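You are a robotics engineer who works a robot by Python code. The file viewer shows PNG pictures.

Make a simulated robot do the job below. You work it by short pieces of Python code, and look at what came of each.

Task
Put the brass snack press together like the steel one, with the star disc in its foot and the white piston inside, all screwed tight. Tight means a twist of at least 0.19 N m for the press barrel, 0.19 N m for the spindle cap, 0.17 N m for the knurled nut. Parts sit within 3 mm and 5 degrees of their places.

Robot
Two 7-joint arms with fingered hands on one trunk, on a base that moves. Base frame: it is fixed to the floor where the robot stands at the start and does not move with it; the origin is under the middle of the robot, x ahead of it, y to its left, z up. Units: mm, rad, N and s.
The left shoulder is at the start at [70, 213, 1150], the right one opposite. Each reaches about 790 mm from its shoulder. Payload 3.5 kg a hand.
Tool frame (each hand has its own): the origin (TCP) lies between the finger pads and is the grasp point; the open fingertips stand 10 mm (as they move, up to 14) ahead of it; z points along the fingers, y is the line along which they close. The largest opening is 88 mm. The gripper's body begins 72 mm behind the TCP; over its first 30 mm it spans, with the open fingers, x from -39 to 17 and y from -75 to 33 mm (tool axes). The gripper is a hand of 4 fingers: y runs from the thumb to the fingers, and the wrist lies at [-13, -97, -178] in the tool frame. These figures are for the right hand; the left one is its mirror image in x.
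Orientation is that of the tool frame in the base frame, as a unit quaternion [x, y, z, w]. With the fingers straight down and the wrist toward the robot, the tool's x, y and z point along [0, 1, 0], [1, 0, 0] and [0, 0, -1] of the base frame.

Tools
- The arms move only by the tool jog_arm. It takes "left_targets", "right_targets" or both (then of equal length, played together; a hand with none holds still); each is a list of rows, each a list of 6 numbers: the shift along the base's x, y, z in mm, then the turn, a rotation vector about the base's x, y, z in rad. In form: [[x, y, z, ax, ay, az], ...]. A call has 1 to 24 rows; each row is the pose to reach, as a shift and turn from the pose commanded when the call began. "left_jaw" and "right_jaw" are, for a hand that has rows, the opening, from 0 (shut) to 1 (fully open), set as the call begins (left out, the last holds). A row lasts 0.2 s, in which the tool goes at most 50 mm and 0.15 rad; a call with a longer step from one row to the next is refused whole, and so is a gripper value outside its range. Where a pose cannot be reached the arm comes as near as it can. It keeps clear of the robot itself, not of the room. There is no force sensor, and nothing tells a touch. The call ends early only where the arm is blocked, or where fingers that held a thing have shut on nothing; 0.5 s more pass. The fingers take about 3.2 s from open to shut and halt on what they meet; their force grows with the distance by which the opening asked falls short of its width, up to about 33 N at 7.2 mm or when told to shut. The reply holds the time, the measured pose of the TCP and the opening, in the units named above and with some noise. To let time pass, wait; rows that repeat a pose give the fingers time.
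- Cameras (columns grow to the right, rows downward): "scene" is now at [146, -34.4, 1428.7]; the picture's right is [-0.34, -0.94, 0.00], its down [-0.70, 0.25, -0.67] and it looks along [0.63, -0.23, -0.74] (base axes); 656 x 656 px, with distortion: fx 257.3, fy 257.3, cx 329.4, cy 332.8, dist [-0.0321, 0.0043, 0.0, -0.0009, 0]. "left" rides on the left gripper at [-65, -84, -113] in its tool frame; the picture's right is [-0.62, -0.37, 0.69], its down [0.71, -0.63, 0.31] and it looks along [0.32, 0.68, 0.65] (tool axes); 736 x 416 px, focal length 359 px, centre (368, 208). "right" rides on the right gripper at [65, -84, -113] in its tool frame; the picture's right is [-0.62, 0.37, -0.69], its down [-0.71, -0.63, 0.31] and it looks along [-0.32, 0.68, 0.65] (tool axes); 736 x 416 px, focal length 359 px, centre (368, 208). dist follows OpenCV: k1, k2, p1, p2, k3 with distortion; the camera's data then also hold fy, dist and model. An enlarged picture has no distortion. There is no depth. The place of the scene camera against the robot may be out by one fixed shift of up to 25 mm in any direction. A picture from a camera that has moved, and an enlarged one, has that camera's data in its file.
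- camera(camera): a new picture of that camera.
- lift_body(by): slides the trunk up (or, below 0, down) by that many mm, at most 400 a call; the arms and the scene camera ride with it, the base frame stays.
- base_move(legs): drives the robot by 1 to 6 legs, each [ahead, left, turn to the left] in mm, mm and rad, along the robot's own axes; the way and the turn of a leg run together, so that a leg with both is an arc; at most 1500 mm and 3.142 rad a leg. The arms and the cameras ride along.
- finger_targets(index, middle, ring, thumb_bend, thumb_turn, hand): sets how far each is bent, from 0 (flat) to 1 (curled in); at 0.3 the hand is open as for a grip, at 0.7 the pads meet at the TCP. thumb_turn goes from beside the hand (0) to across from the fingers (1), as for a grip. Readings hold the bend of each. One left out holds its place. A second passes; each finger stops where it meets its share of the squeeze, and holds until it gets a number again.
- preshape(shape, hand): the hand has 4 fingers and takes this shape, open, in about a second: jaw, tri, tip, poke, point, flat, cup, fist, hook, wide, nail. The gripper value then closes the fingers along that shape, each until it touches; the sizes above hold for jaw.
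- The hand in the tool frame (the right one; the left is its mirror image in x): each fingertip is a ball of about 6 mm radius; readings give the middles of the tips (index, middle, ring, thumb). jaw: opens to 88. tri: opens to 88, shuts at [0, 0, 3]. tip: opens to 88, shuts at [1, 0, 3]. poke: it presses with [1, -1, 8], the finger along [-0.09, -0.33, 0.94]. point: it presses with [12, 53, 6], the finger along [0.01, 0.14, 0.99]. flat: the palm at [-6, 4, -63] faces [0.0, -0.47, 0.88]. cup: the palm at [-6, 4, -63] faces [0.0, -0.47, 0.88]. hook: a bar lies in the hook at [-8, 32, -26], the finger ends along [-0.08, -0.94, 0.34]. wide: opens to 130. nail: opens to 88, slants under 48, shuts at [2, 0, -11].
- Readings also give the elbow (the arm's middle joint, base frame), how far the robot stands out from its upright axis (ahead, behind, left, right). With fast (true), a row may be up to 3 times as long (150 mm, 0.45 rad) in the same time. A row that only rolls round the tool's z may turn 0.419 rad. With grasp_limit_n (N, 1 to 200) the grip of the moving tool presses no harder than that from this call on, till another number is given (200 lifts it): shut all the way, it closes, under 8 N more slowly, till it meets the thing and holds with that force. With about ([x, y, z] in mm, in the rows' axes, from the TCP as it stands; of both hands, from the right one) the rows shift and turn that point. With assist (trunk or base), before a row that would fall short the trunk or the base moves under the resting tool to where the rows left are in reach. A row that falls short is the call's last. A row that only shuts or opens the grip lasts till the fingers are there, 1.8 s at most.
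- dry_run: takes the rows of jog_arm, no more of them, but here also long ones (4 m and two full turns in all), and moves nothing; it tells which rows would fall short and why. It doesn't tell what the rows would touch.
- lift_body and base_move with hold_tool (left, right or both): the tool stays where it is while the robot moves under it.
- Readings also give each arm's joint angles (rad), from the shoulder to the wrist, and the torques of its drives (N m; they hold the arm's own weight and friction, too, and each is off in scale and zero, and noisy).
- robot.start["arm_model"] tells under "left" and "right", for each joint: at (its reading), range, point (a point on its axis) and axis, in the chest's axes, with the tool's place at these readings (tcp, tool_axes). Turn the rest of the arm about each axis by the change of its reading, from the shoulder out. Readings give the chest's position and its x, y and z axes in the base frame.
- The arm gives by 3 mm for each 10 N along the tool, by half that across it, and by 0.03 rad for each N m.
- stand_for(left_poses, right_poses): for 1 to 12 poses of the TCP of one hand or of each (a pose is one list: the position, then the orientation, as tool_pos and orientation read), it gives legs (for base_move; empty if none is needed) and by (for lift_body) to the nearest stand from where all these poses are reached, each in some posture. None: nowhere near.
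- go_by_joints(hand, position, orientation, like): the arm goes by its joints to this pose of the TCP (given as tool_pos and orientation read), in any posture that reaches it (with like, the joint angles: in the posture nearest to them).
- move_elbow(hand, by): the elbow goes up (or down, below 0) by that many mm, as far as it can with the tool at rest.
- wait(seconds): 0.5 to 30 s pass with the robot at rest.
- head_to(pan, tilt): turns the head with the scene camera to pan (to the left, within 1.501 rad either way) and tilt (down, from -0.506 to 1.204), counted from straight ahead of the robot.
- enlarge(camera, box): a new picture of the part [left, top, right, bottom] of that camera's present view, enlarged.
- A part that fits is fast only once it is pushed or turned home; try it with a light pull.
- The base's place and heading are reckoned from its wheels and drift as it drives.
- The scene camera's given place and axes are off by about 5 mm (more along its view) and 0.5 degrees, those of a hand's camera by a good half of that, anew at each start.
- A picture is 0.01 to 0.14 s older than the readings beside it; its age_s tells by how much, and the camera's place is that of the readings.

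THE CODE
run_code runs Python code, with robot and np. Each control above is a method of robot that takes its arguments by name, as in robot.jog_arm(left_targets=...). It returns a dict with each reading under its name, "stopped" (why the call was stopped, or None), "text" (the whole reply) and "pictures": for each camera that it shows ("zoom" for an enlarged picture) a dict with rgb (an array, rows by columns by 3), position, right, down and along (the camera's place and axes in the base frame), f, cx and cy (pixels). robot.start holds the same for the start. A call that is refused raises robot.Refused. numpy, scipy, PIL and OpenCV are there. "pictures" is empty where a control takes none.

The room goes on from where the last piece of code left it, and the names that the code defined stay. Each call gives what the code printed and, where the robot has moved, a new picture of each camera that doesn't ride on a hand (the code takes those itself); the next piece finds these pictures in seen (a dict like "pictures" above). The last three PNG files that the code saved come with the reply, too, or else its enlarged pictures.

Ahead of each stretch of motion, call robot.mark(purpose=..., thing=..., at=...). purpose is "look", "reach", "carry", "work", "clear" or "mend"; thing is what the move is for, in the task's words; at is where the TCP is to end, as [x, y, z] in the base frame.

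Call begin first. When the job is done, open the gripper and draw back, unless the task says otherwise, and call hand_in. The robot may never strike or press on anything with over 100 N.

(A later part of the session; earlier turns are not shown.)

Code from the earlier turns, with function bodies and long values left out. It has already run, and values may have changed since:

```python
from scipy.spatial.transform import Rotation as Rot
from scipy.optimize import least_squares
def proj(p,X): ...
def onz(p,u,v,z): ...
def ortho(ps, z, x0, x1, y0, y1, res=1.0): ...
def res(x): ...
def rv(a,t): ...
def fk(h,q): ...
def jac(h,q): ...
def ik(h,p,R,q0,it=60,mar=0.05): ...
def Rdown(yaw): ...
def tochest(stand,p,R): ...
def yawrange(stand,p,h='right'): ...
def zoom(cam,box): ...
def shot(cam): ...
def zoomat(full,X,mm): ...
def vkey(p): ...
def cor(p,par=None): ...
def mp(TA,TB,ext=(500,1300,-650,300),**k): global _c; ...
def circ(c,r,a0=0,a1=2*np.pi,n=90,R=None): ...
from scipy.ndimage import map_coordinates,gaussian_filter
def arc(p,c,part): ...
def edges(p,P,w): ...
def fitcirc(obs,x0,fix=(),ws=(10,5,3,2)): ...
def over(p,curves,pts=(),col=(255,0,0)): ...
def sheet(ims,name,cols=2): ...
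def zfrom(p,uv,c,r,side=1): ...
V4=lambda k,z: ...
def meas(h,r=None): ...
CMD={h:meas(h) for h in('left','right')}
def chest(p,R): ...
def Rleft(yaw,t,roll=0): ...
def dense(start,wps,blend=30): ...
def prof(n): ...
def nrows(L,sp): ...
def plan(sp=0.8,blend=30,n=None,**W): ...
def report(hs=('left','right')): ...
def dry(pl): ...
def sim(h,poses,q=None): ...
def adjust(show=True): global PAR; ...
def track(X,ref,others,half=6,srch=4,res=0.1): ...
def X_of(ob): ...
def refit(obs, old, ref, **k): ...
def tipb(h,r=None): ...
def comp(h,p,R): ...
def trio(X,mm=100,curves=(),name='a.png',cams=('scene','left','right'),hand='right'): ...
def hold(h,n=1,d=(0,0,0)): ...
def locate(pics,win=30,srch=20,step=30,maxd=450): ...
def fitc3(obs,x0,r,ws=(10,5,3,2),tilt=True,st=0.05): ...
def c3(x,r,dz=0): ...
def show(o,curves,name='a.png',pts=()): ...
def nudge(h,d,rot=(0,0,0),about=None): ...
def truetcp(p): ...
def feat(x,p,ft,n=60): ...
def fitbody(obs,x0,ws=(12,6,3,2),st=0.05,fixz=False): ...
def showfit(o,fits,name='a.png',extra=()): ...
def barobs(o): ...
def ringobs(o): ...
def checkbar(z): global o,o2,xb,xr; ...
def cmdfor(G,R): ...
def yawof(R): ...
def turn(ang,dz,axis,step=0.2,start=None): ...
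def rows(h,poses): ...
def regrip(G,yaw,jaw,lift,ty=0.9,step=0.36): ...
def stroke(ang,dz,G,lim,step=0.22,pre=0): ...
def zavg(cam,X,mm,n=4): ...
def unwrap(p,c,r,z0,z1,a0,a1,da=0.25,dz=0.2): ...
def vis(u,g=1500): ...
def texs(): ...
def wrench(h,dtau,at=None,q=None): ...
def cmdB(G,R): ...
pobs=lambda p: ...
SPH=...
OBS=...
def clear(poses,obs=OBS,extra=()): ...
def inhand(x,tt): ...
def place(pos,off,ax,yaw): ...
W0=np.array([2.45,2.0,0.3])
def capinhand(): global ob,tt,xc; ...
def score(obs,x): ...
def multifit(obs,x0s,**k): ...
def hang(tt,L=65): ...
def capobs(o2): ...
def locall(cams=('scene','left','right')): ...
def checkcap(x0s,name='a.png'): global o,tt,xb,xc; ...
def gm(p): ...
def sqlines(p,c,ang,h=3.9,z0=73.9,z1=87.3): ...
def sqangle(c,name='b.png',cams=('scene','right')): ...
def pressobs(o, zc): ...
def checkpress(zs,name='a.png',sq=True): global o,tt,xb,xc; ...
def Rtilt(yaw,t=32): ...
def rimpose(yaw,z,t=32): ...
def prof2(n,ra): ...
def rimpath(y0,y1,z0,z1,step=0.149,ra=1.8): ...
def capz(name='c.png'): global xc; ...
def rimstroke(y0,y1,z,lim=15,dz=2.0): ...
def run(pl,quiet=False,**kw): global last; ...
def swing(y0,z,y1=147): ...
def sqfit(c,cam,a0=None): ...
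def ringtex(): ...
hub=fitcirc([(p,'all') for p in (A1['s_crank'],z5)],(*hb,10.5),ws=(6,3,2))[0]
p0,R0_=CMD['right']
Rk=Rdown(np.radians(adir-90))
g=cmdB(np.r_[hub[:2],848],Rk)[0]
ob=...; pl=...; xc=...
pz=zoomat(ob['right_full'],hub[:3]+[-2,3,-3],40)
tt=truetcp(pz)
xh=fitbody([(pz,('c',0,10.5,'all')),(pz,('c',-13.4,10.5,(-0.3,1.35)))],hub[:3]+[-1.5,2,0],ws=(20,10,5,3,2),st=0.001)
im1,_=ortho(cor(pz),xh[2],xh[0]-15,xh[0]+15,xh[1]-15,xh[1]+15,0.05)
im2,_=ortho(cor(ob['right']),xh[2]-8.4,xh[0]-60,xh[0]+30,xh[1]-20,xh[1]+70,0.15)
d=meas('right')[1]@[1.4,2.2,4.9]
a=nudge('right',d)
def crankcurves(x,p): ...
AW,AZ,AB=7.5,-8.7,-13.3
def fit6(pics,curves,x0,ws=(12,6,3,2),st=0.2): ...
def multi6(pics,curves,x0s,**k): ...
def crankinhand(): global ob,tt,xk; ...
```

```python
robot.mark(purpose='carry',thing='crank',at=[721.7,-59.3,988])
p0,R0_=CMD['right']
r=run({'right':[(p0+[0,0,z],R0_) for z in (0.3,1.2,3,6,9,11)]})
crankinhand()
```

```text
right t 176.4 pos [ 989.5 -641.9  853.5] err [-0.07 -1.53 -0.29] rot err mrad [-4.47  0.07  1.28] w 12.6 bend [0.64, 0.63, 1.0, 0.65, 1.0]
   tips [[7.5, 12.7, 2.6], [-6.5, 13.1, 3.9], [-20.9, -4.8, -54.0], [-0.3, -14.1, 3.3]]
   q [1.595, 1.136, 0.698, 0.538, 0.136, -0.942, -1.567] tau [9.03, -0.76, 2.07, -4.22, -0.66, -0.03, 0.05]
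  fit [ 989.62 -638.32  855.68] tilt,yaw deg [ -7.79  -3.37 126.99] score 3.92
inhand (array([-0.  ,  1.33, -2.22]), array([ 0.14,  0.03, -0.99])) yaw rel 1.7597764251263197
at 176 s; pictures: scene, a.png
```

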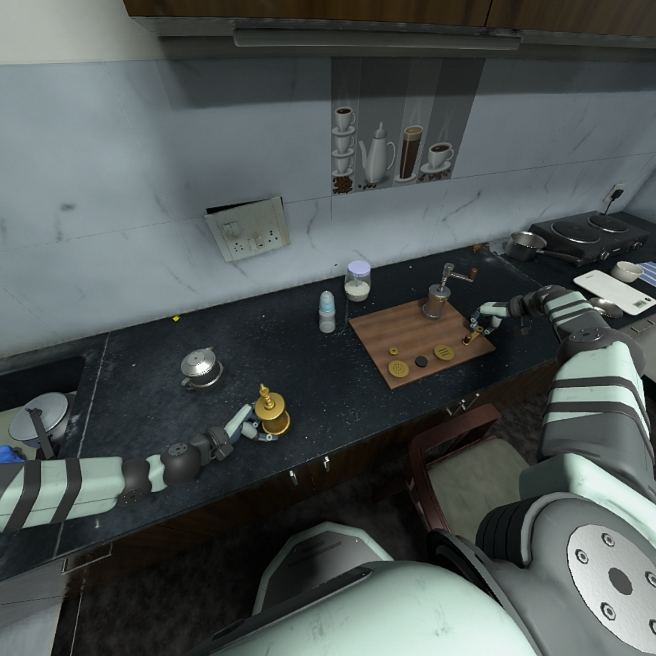

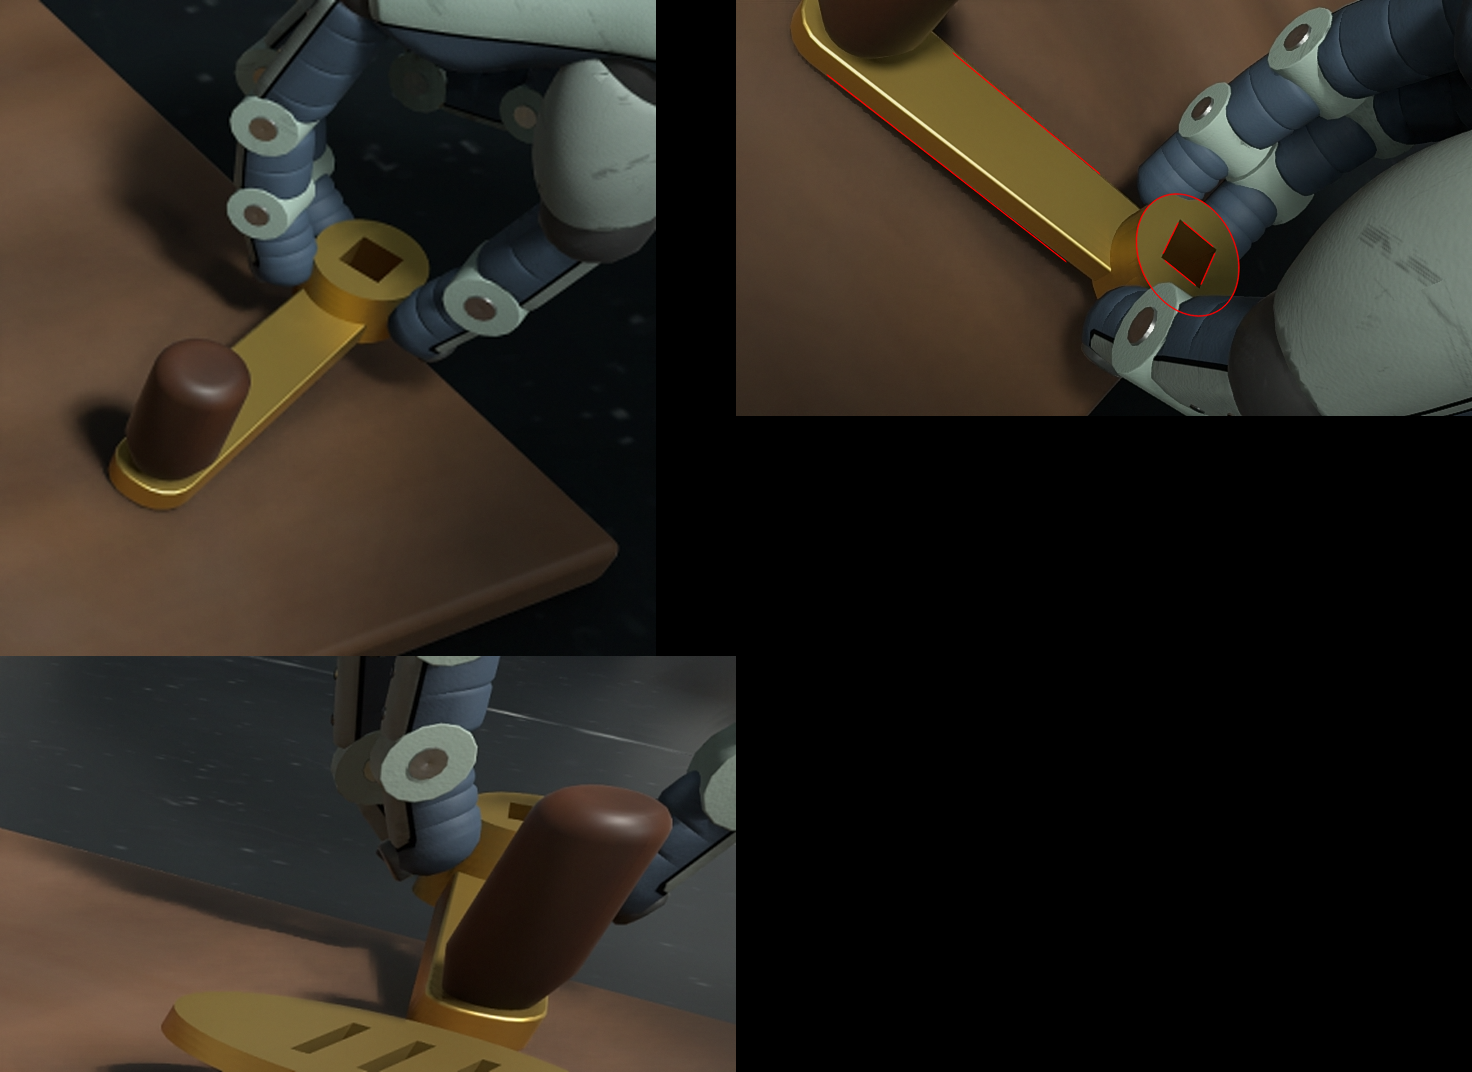

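```python
p0,R0_=CMD['right']
r=run({'right':[(p0+[0,0,z],R0_) for z in (0.2,1,3,5,6)]},grasp_limit_n=11)
crankinhand()
```

```text
right t 177.9 pos [ 989.3 -641.5  859.4] err [-0.27 -1.13 -0.39] rot err mrad [-5.39 -1.71  3.06] w 12.2 bend [0.64, 0.64, 1.0, 0.65, 1.0]
   tips [[7.5, 12.7, 2.6], [-8.6, 13.1, 3.0], [-20.9, -3.9, -54.9], [1.2, -13.1, 2.8]]
   q [1.641, 1.145, 0.67, 0.564, 0.157, -0.935, -1.58] tau [9.59, -0.95, 2.05, -4.04, -0.57, -0.08, 0.07]
  fit [ 988.3 -638.2  863.5] tilt,yaw deg [-11.97  -6.27 126.29] score 3.92
inhand (array([ 0.52,  1.09, -2.55]), array([ 0.23,  0.03, -0.97])) yaw rel 0.9534587666847931
at 178 s; pictures: scene, a.png
```

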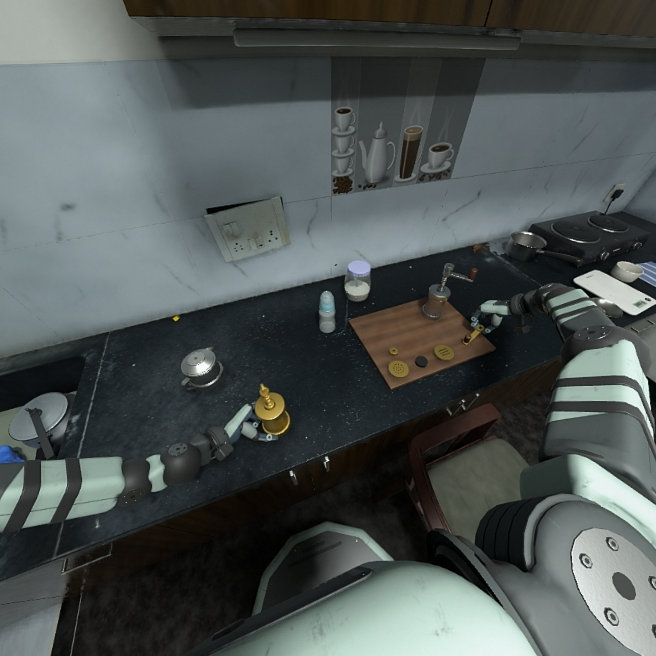

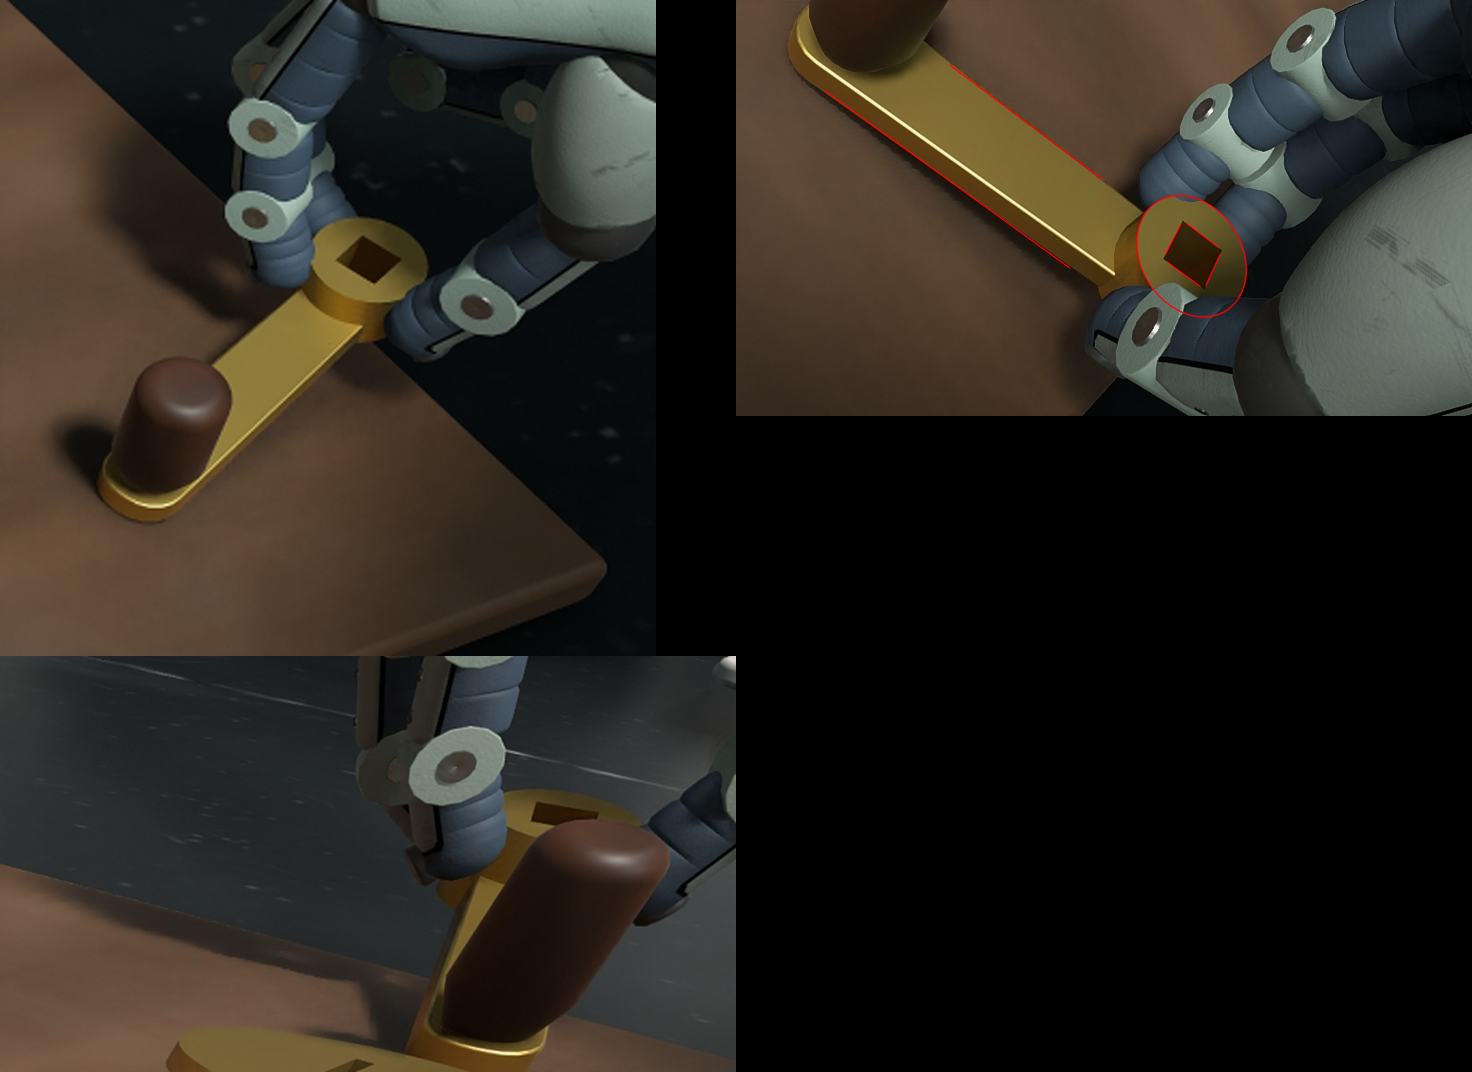

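```python
robot.mark(purpose='mend',thing='crank',at=[float(v) for v in CMD['right'][0]-[0,0,16.5]])
r=run(plan(n=4,right=[nudge('right',(0,0,-16.7))]))
crankinhand(); locall(['scene'])
xk=multi6([ob['scene']],crankcurves,[np.r_[hub[:3]+[dx,dy,0],0,0,np.radians(126)] for dx in(-2,0,2) for dy in(-2,0,2)],st=0.0005)
c_=cor(ob['scene']); HB=onz(c_,*proj(c_,xk[:3])[0],845.7); adir=np.degrees(xk[5]); print(HB,adir)
Rk2=Rdown(np.radians(adir-180))@rv([1,0,0],np.radians(6)); print('thumb,finger dz',(Rk2@[0,-15,2.8])[2],(Rk2@[0,14,3.3])[2])
g=cmdB(np.r_[HB[:2],849],Rk2)[0]; p0,R0_=CMD['right']
pl=plan(sp=0.95,blend=60,right=[(p0+[0,0,9],rv([0,0,1],-0.4)@R0_),(g+[0,0,3],rv([0,0,1],0.3)@Rk2),(g,Rk2)]); pl['right']=[(p0,R0_)]+pl['right']
print(clear(pl['right'])); d=dry(pl); print(sim('right',pl['right']))
```

```text
right t 179.0 pos [ 988.7 -641.9  844.5] err [-0.87 -1.53  1.41] rot err mrad [-2.7  -0.85  3.06] w 12.6 bend [0.65, 0.63, 1.0, 0.65, 1.0]
   tips [[7.5, 11.2, 3.0], [-6.6, 12.6, 4.0], [-20.9, -3.9, -54.9], [1.2, -13.1, 2.8]]
   q [1.515, 1.122, 0.745, 0.492, 0.091, -0.956, -1.538] tau [9.1, 0.92, 1.72, -4.17, -0.61, 0.04, 0.01]
  fit [ 990.12 -638.16  844.68] tilt,yaw deg [ -0.34   0.45 127.94] score 3.9
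inhand (array([-0.7 ,  1.28, -2.78]), array([-0.  ,  0.01, -1.  ])) yaw rel 2.6055596425550838
scene 248 corr [ 0.38  0.87 -0.68  0.15  0.47  0.42] world [-1.11 -0.36 -0.07] med 0.01788256700704977
  fit [ 990.32 -639.47  847.45] tilt,yaw deg [ -0.     0.   126.32] score 3.64
[ 991.89 -640.87  845.7 ] 126.31928101429857
thumb,finger dz -1.216734358016363 -4.74532074046245
{'steel': 48, 'steelsp': 50, 'bottle': 309, 'jar': 255, 'kettle': 630, 'steelknob': 28, 'press': 483, 'spindle': 502}
every row is in reach
right fingertips at the last pose, as now bent (base frame): [[1002.0, -648.0, 844.0], [991.0, -658.0, 843.0], [973.0, -657.0, 904.0], [982.0, -632.0, 847.0]]
(array([ 1.75,  1.02,  0.83,  0.82,  0.96,  0.04, -0.39]), np.float64(0.0), array([ 240.25, -452.17,   12.87]))
at 179 s; pictures: scene, a.png
```

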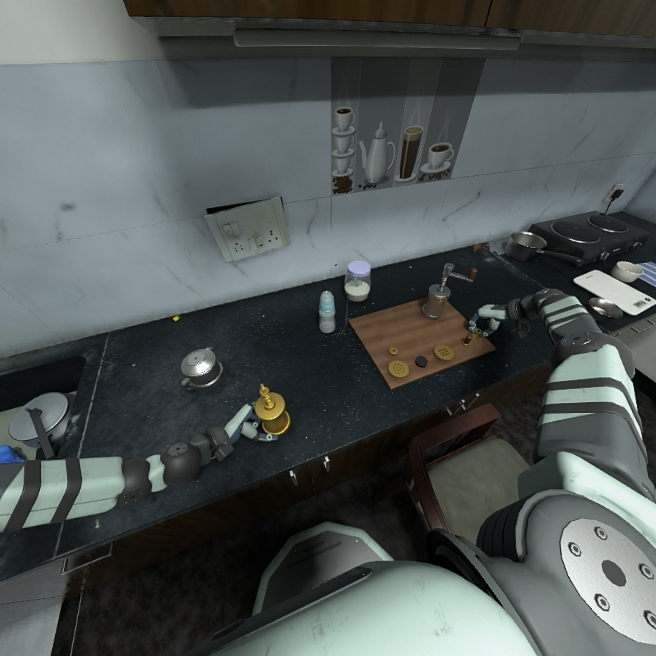

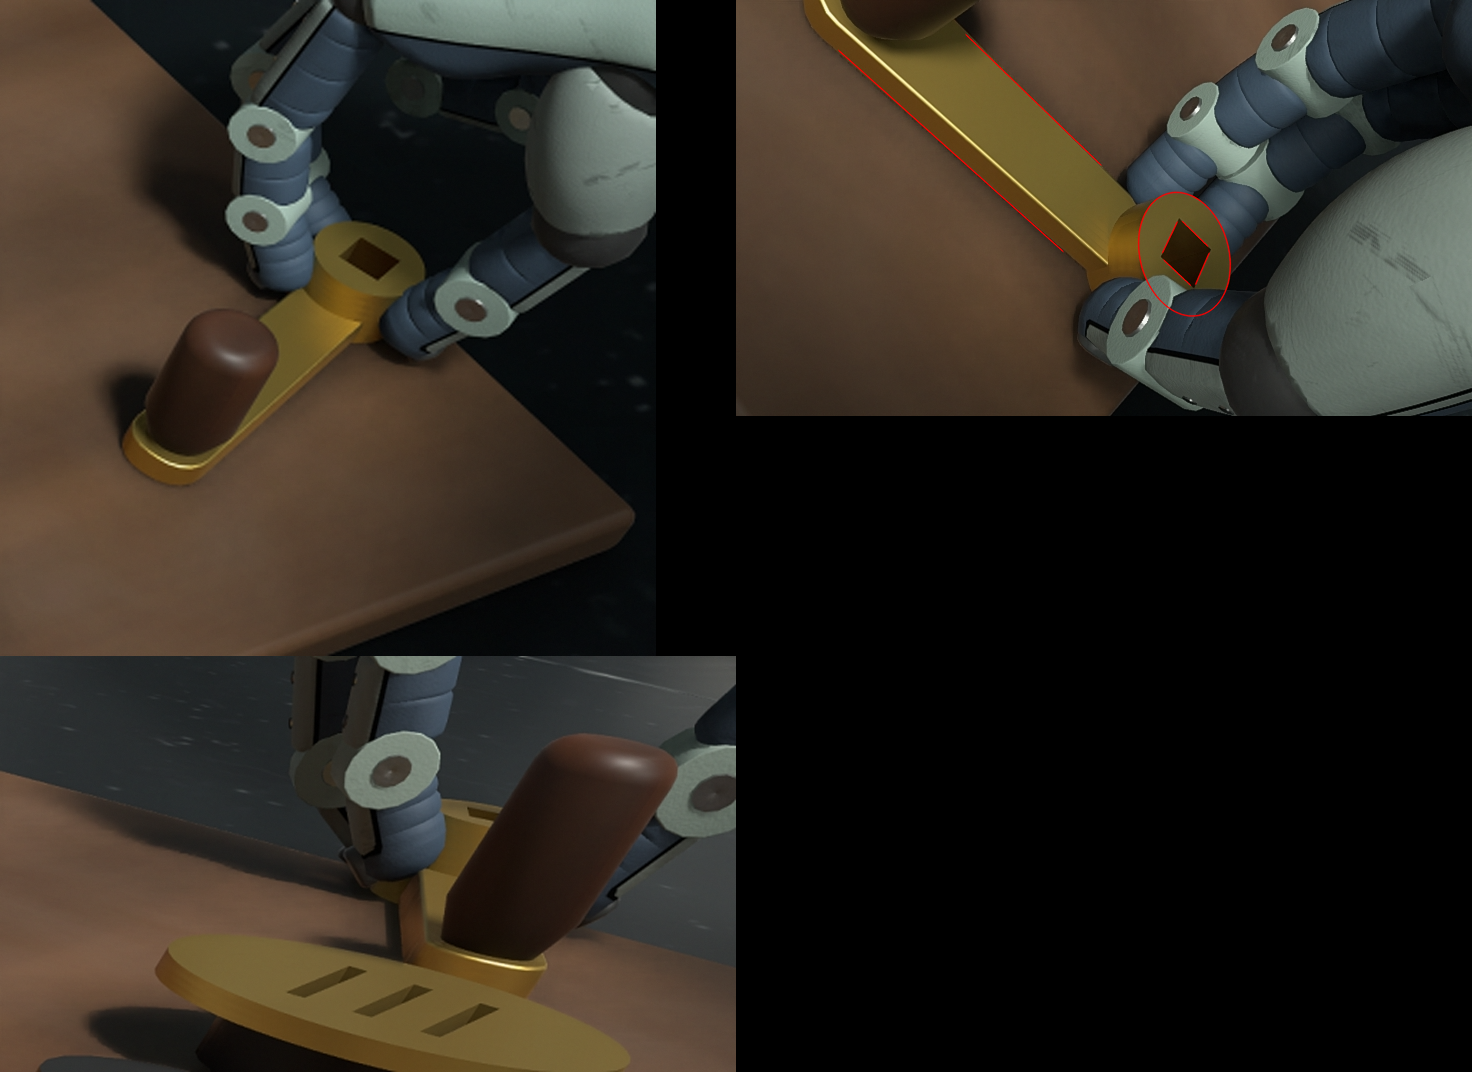

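```python
robot.mark(purpose='mend',thing='crank',at=[float(v) for v in g-[0,0,4]])
r=run(pl,right_jaw=0.37)
def crankinhand(z=-2.5):
    global ob,tt,xk
    Rm=meas('right')[1]; ob=trio(meas('right')[0]+Rm@[0,-20,3],100,hand=None); tt=truetcp(ob['right']); yw=np.radians(yawof(Rm)+180)
    xk=multi6([ob['right']],crankcurves,[np.r_[tt+Rm@[dx,dy,z],0,0,yw+a] for a in(-0.07,0.07) for dx in(-1.5,1.5) for dy in(-1.5,2)])
    print('inhand',inhand(xk,tt),'yaw rel',np.degrees(xk[5]-yw)); sheet([ob['scene'],over(ob['right'],crankcurves(xk,cor(ob['right']))),ob['left']],'a.png')
crankinhand(3.3)
```

```text
right t 183.5 pos [ 989. -642.  849.] err [-0.44  0.87  0.3 ] rot err mrad [-0.39  3.23  4.06] w 32.7 bend [0.55, 0.56, 0.95, 0.56, 1.0]
   tips [[8.4, 22.6, 3.5], [-6.6, 21.9, 3.1], [-20.7, -6.3, -46.9], [0.3, -22.4, 3.1]]
   q [1.792, 1.03, 0.775, 0.867, 0.949, 0.031, -0.367] tau [10.59, -3.11, 2.76, -3.14, -0.11, 0.28, 0.05]
  fit [ 990.54 -642.62  844.96] tilt,yaw deg [ -0.63   0.39 127.15] score 3.93
inhand (array([1.65, 0.67, 2.96]), array([ 0.01, -0.11, -0.99])) yaw rel 0.6192142336926634
at 183 s; pictures: scene, a.png
```

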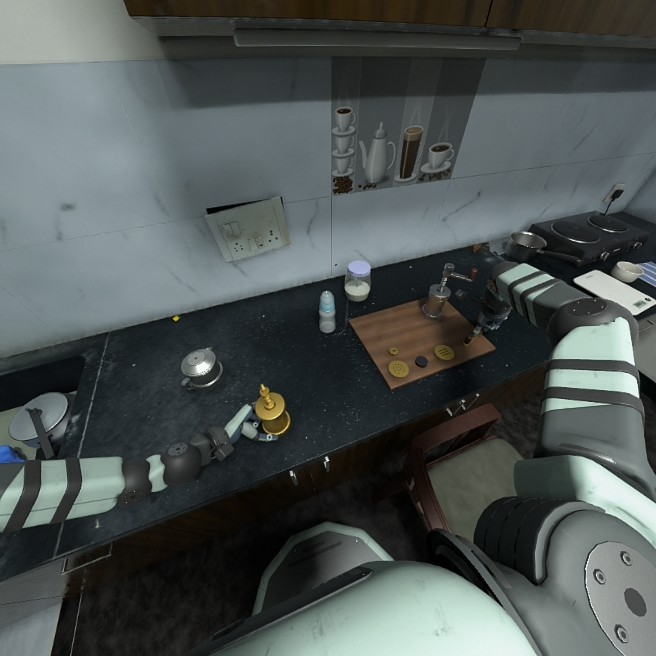

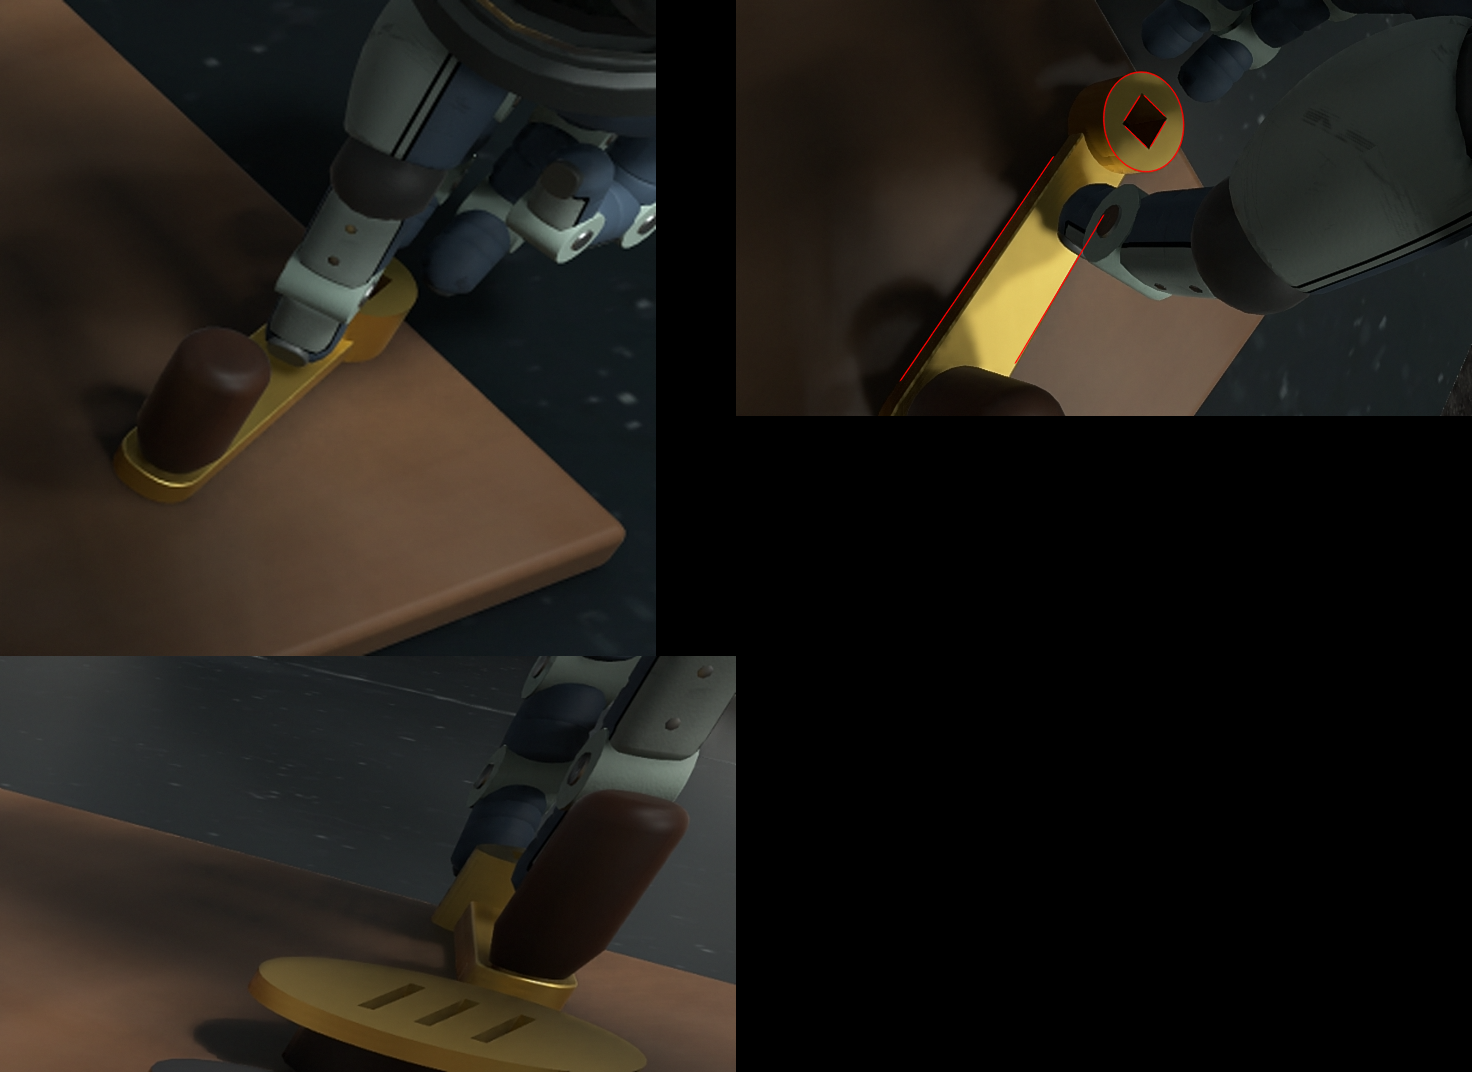

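```python
Rm=meas('right')[1]; d=Rm[:,0]*1.5+Rm[:,1]*0.2; d[2]=-4.4
a=nudge('right',d); r=run({'right':[nudge('right',d*0.7),a,a]},right_jaw=0,grasp_limit_n=8)
crankinhand(-1.5)
off,ax=inhand(xk,tt)
if abs(off[0])<1.6 and off[2]<0:
    robot.mark(purpose='carry',thing='crank',at=[721.7,-59.3,989])
    p0,R0_=CMD['right']
    r=run({'right':[(p0+[0,0,z],R0_) for z in (0.2,1.0,3,6,9,11)]})
    crankinhand(-1.5)
```

```text
right t 184.5 pos [ 990.9 -642.7  846.9] err [ 0.14 -0.57  2.6 ] rot err mrad [-0.39  3.23  4.06] w 9.4 bend [0.63, 0.63, 0.95, 0.64, 1.0]
   tips [[8.5, 12.2, 3.4], [-6.6, 11.7, 3.4], [-20.7, -6.3, -46.9], [-0.6, -17.6, 4.8]]
   q [1.775, 1.018, 0.775, 0.843, 0.937, 0.017, -0.367] tau [9.48, -2.74, 1.9, -2.23, 0.06, -0.11, -0.07]
  fit [ 991.47 -643.34  844.86] tilt,yaw deg [ -1.19   0.75 127.1 ] score 3.86
inhand (array([-0.14,  0.12,  1.55]), array([ 0.02, -0.11, -0.99])) yaw rel 0.5699204352497526
at 184 s; pictures: scene, a.png
```

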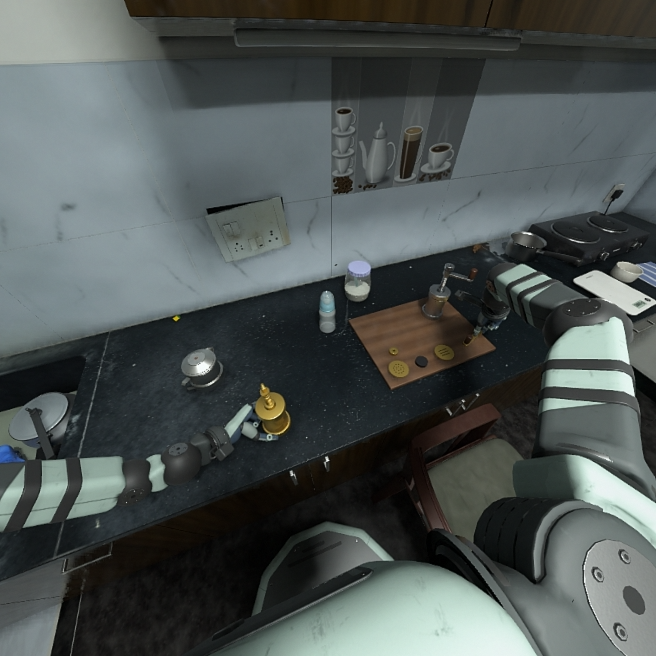

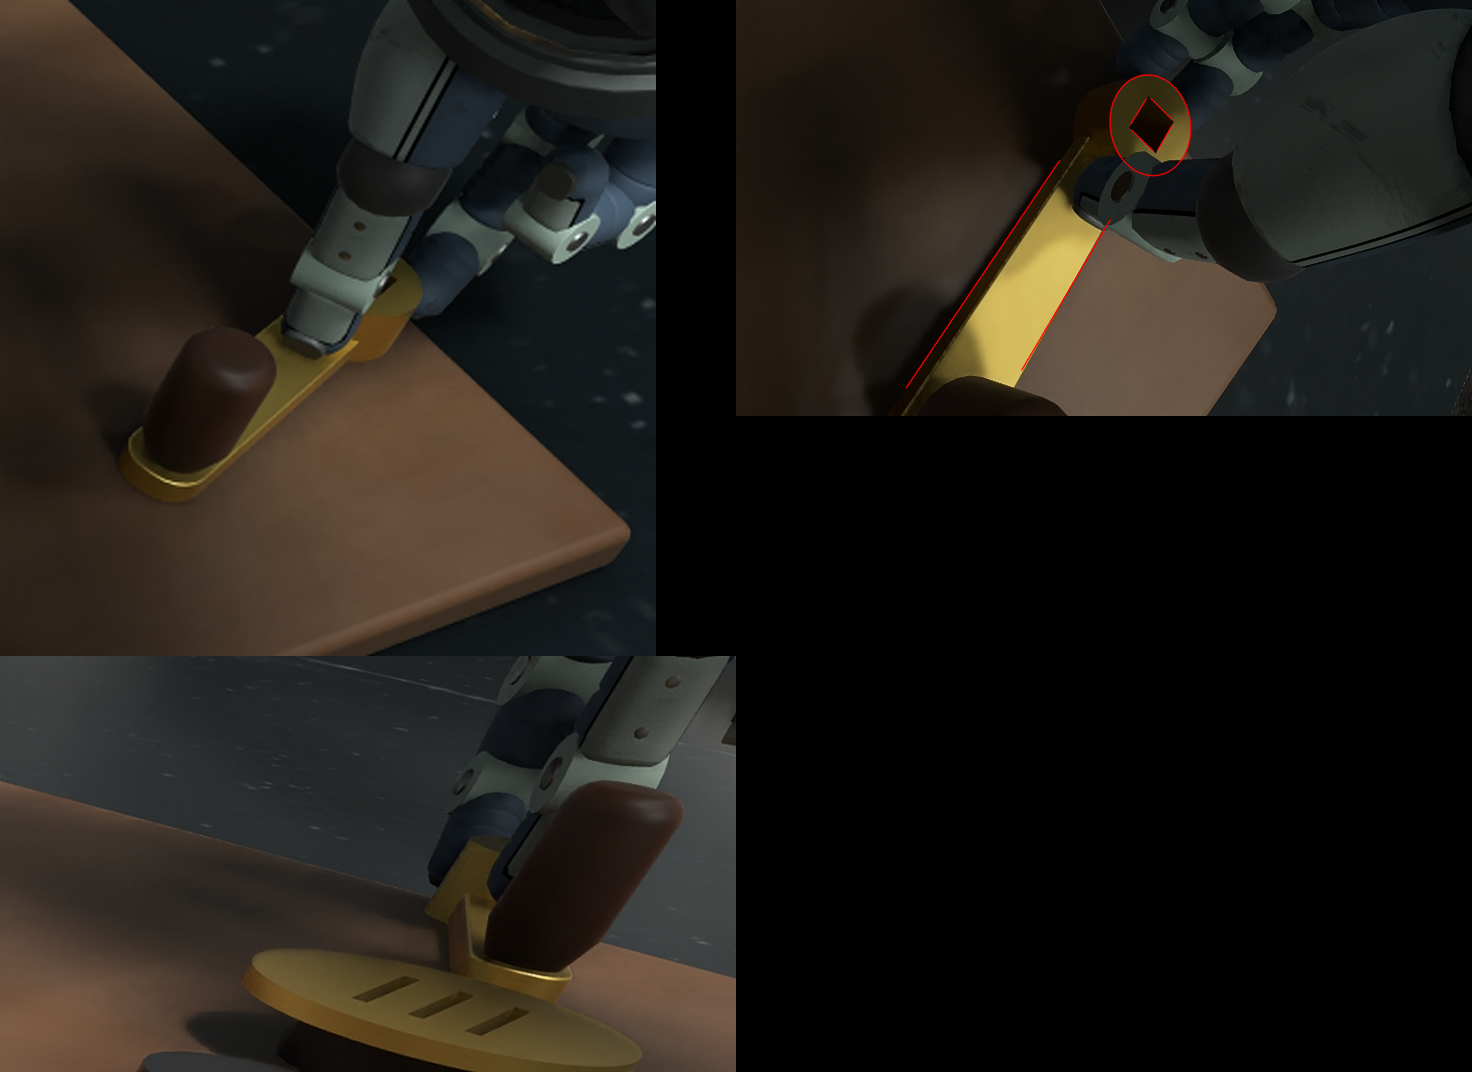

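```python
p0,R0_=CMD['right']
r=run({'right':[(p0+[0,0,z],R0_) for z in (0.4,0.7,0.9)]})
crankinhand(0)
```

```text
right t 185.4 pos [ 990.8 -642.3  846.5] err [ 0.04 -0.17  1.3 ] rot err mrad [3.4  4.47 3.99] w 12.3 bend [0.65, 0.65, 0.99, 0.63, 1.0]
   tips [[6.6, 11.8, 3.2], [-8.8, 11.8, 3.4], [-21.7, -6.3, -51.3], [0.5, -15.1, 3.1]]
   q [1.775, 1.019, 0.775, 0.846, 0.937, 0.017, -0.367] tau [10.19, -1.43, 1.84, -2.56, 0.08, 0.34, 0.0]
  fit [ 990.25 -655.75  828.82] tilt,yaw deg [-15.01  -2.96 132.23] score 3.75
inhand (array([-8.73, 11.44, 15.98]), array([ 0.11, -0.34, -0.93])) yaw rel 5.690365148229594
at 185 s; pictures: scene, a.png
```

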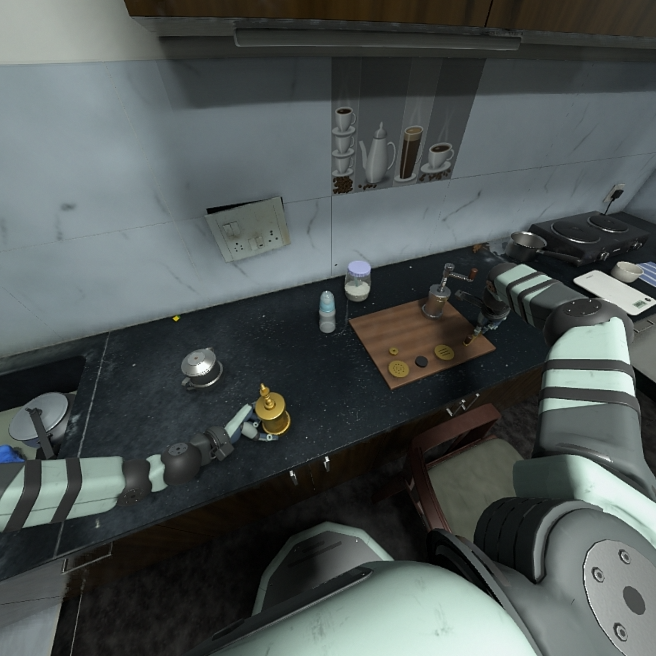

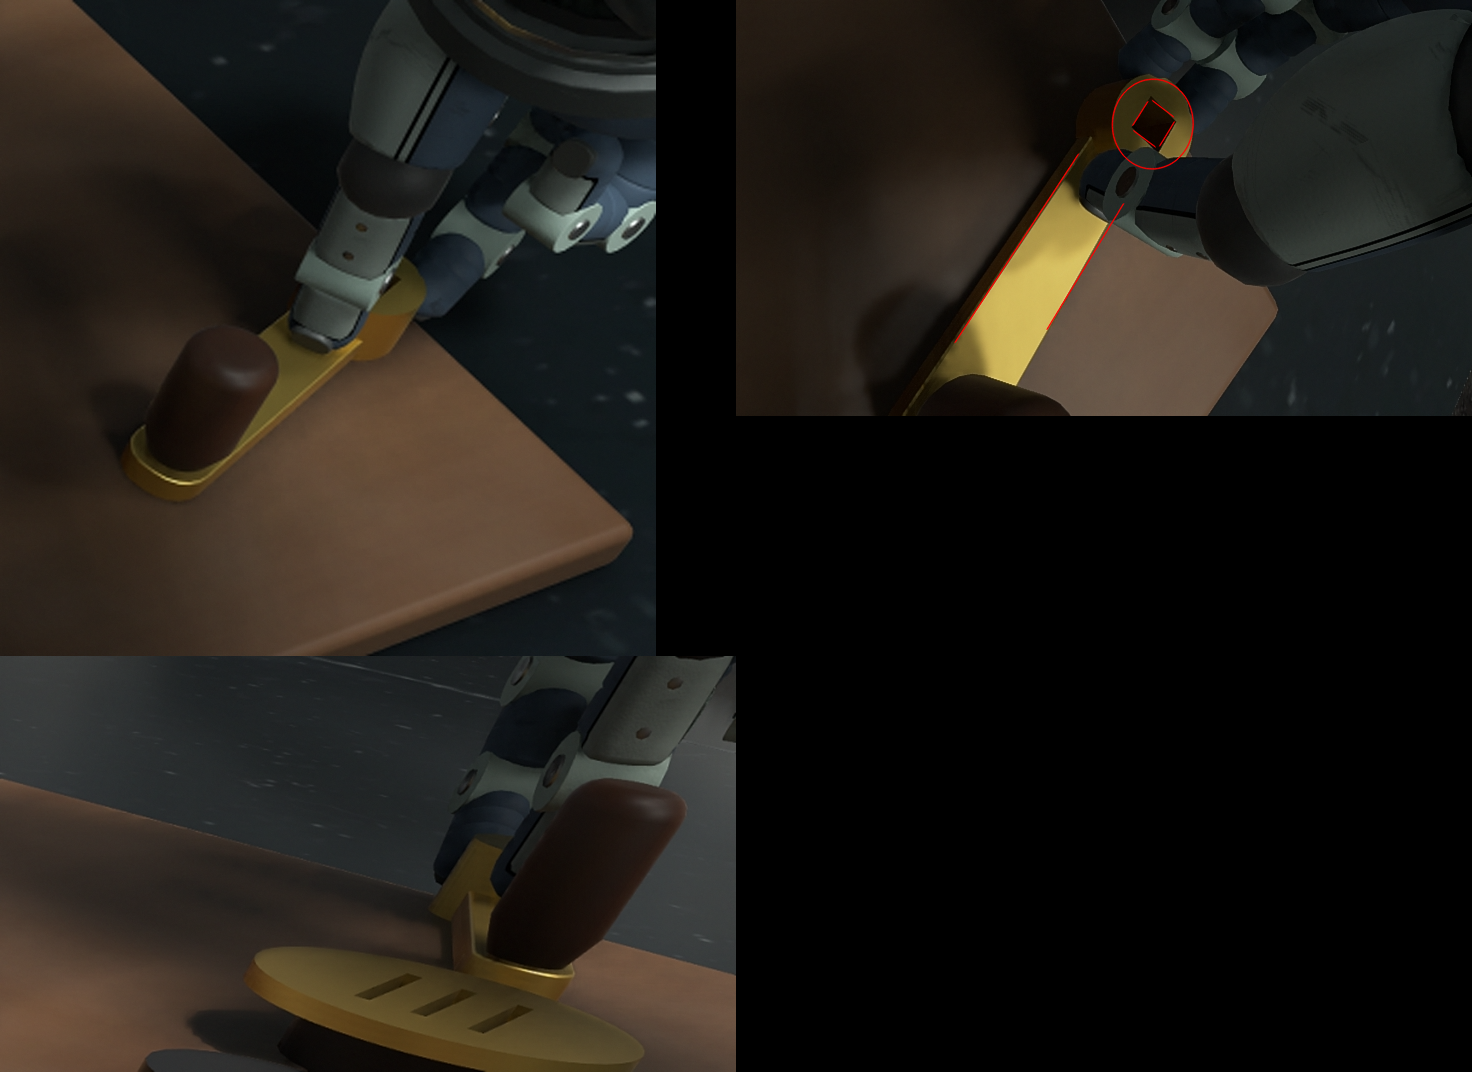

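```python
import inspect
print(CMD['right'][0], meas('right'))
```

```text
[ 990.76 -642.13  845.2 ] (array([ 990.8, -642.3,  846.5]), array([[ 0.8 ,  0.59, -0.07],
       [ 0.6 , -0.8 ,  0.09],
       [-0.  , -0.11, -0.99]]))
at 185 s; pictures: none, as the robot has not moved
```

```python
print(AW,AZ,AB, OBS, SPH)
ob=trio(meas('right')[0]+meas('right')[1]@[0,-20,3],110,hand='right')
```

```text
7.5 -8.7 -13.3 {'steel': ((1085, -524), 33, 930), 'steelsp': ((1085, -524), 13, 1018), 'bottle': ((1045, -180), 28, 965), 'jar': ((1205, -285), 48, 950), 'kettle': ((865, 155), 50, 930), 'steelknob': ((np.float64(1056.0265964675466), np.float64(-579.1705010468647)), 10, np.float64(1026.626524701067)), 'press': ((724.2, -57.2), 32, 917), 'spindle': ((724.2, -57.2), 9, 1002)} [((0, 25, 0), 16), ((0, -25, 0), 14), ((0, 32, -30), 20), ((0, -35, -35), 16), ((-10, 5, -75), 32), ((-10, -35, -95), 36), ((-13, -62, -130), 42), ((-13, -97, -178), 42), ((72, -92, -120), 22), ((40, -85, -135), 15)]
at 185 s; pictures: a.png
```

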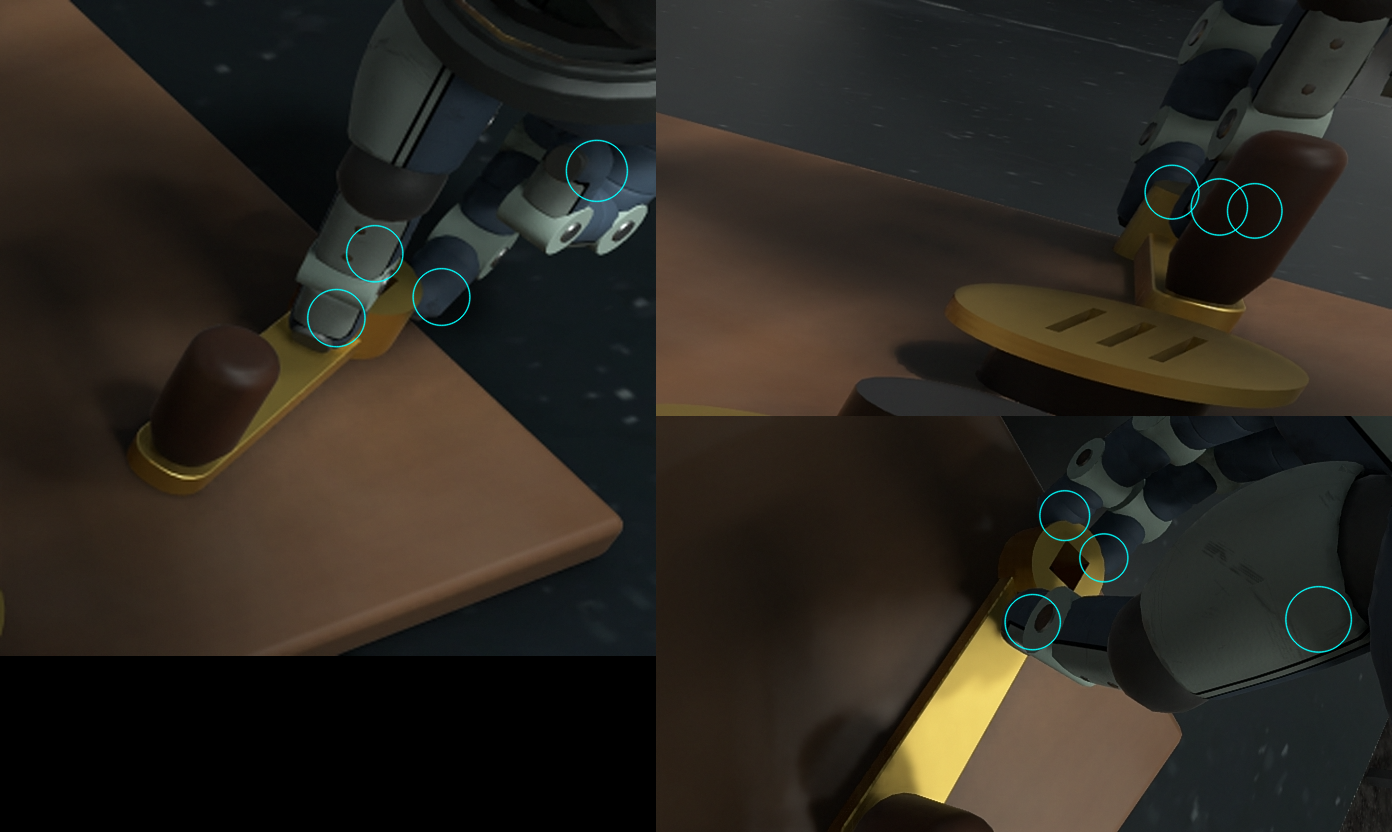

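```python
base_r=zoom('right',[184,104,552,312]); base_full=shot('right')
robot.mark(purpose='carry',thing='crank',at=[724,-57,992])
p,R=CMD['right']
r=run({'right':[(p+[0,0,d],R) for d in (0.8,2.5,5.5,9,12,13)]},right_jaw=0,grasp_limit_n=8)
f=shot('right'); sheet([base_full,f],'b.png',cols=1)
ob=trio(meas('right')[0]+meas('right')[1]@[0,-20,3],110,hand='right')
```

```text
right t 186.8 pos [ 990.8 -643.1  857.7] err [ 0.04 -0.97 -0.5 ] rot err mrad [-1.01  5.13  4.16] w 12.3 bend [0.65, 0.65, 1.0, 0.63, 1.0]
   tips [[6.6, 11.8, 3.2], [-8.8, 11.8, 3.4], [-21.2, -4.2, -55.2], [0.5, -15.1, 3.1]]
   q [1.82, 1.026, 0.766, 0.864, 0.967, 0.028, -0.379] tau [11.29, -2.67, 2.69, -2.87, -0.15, 0.38, 0.01]
at 187 s; pictures: scene, b.png, a.png
```

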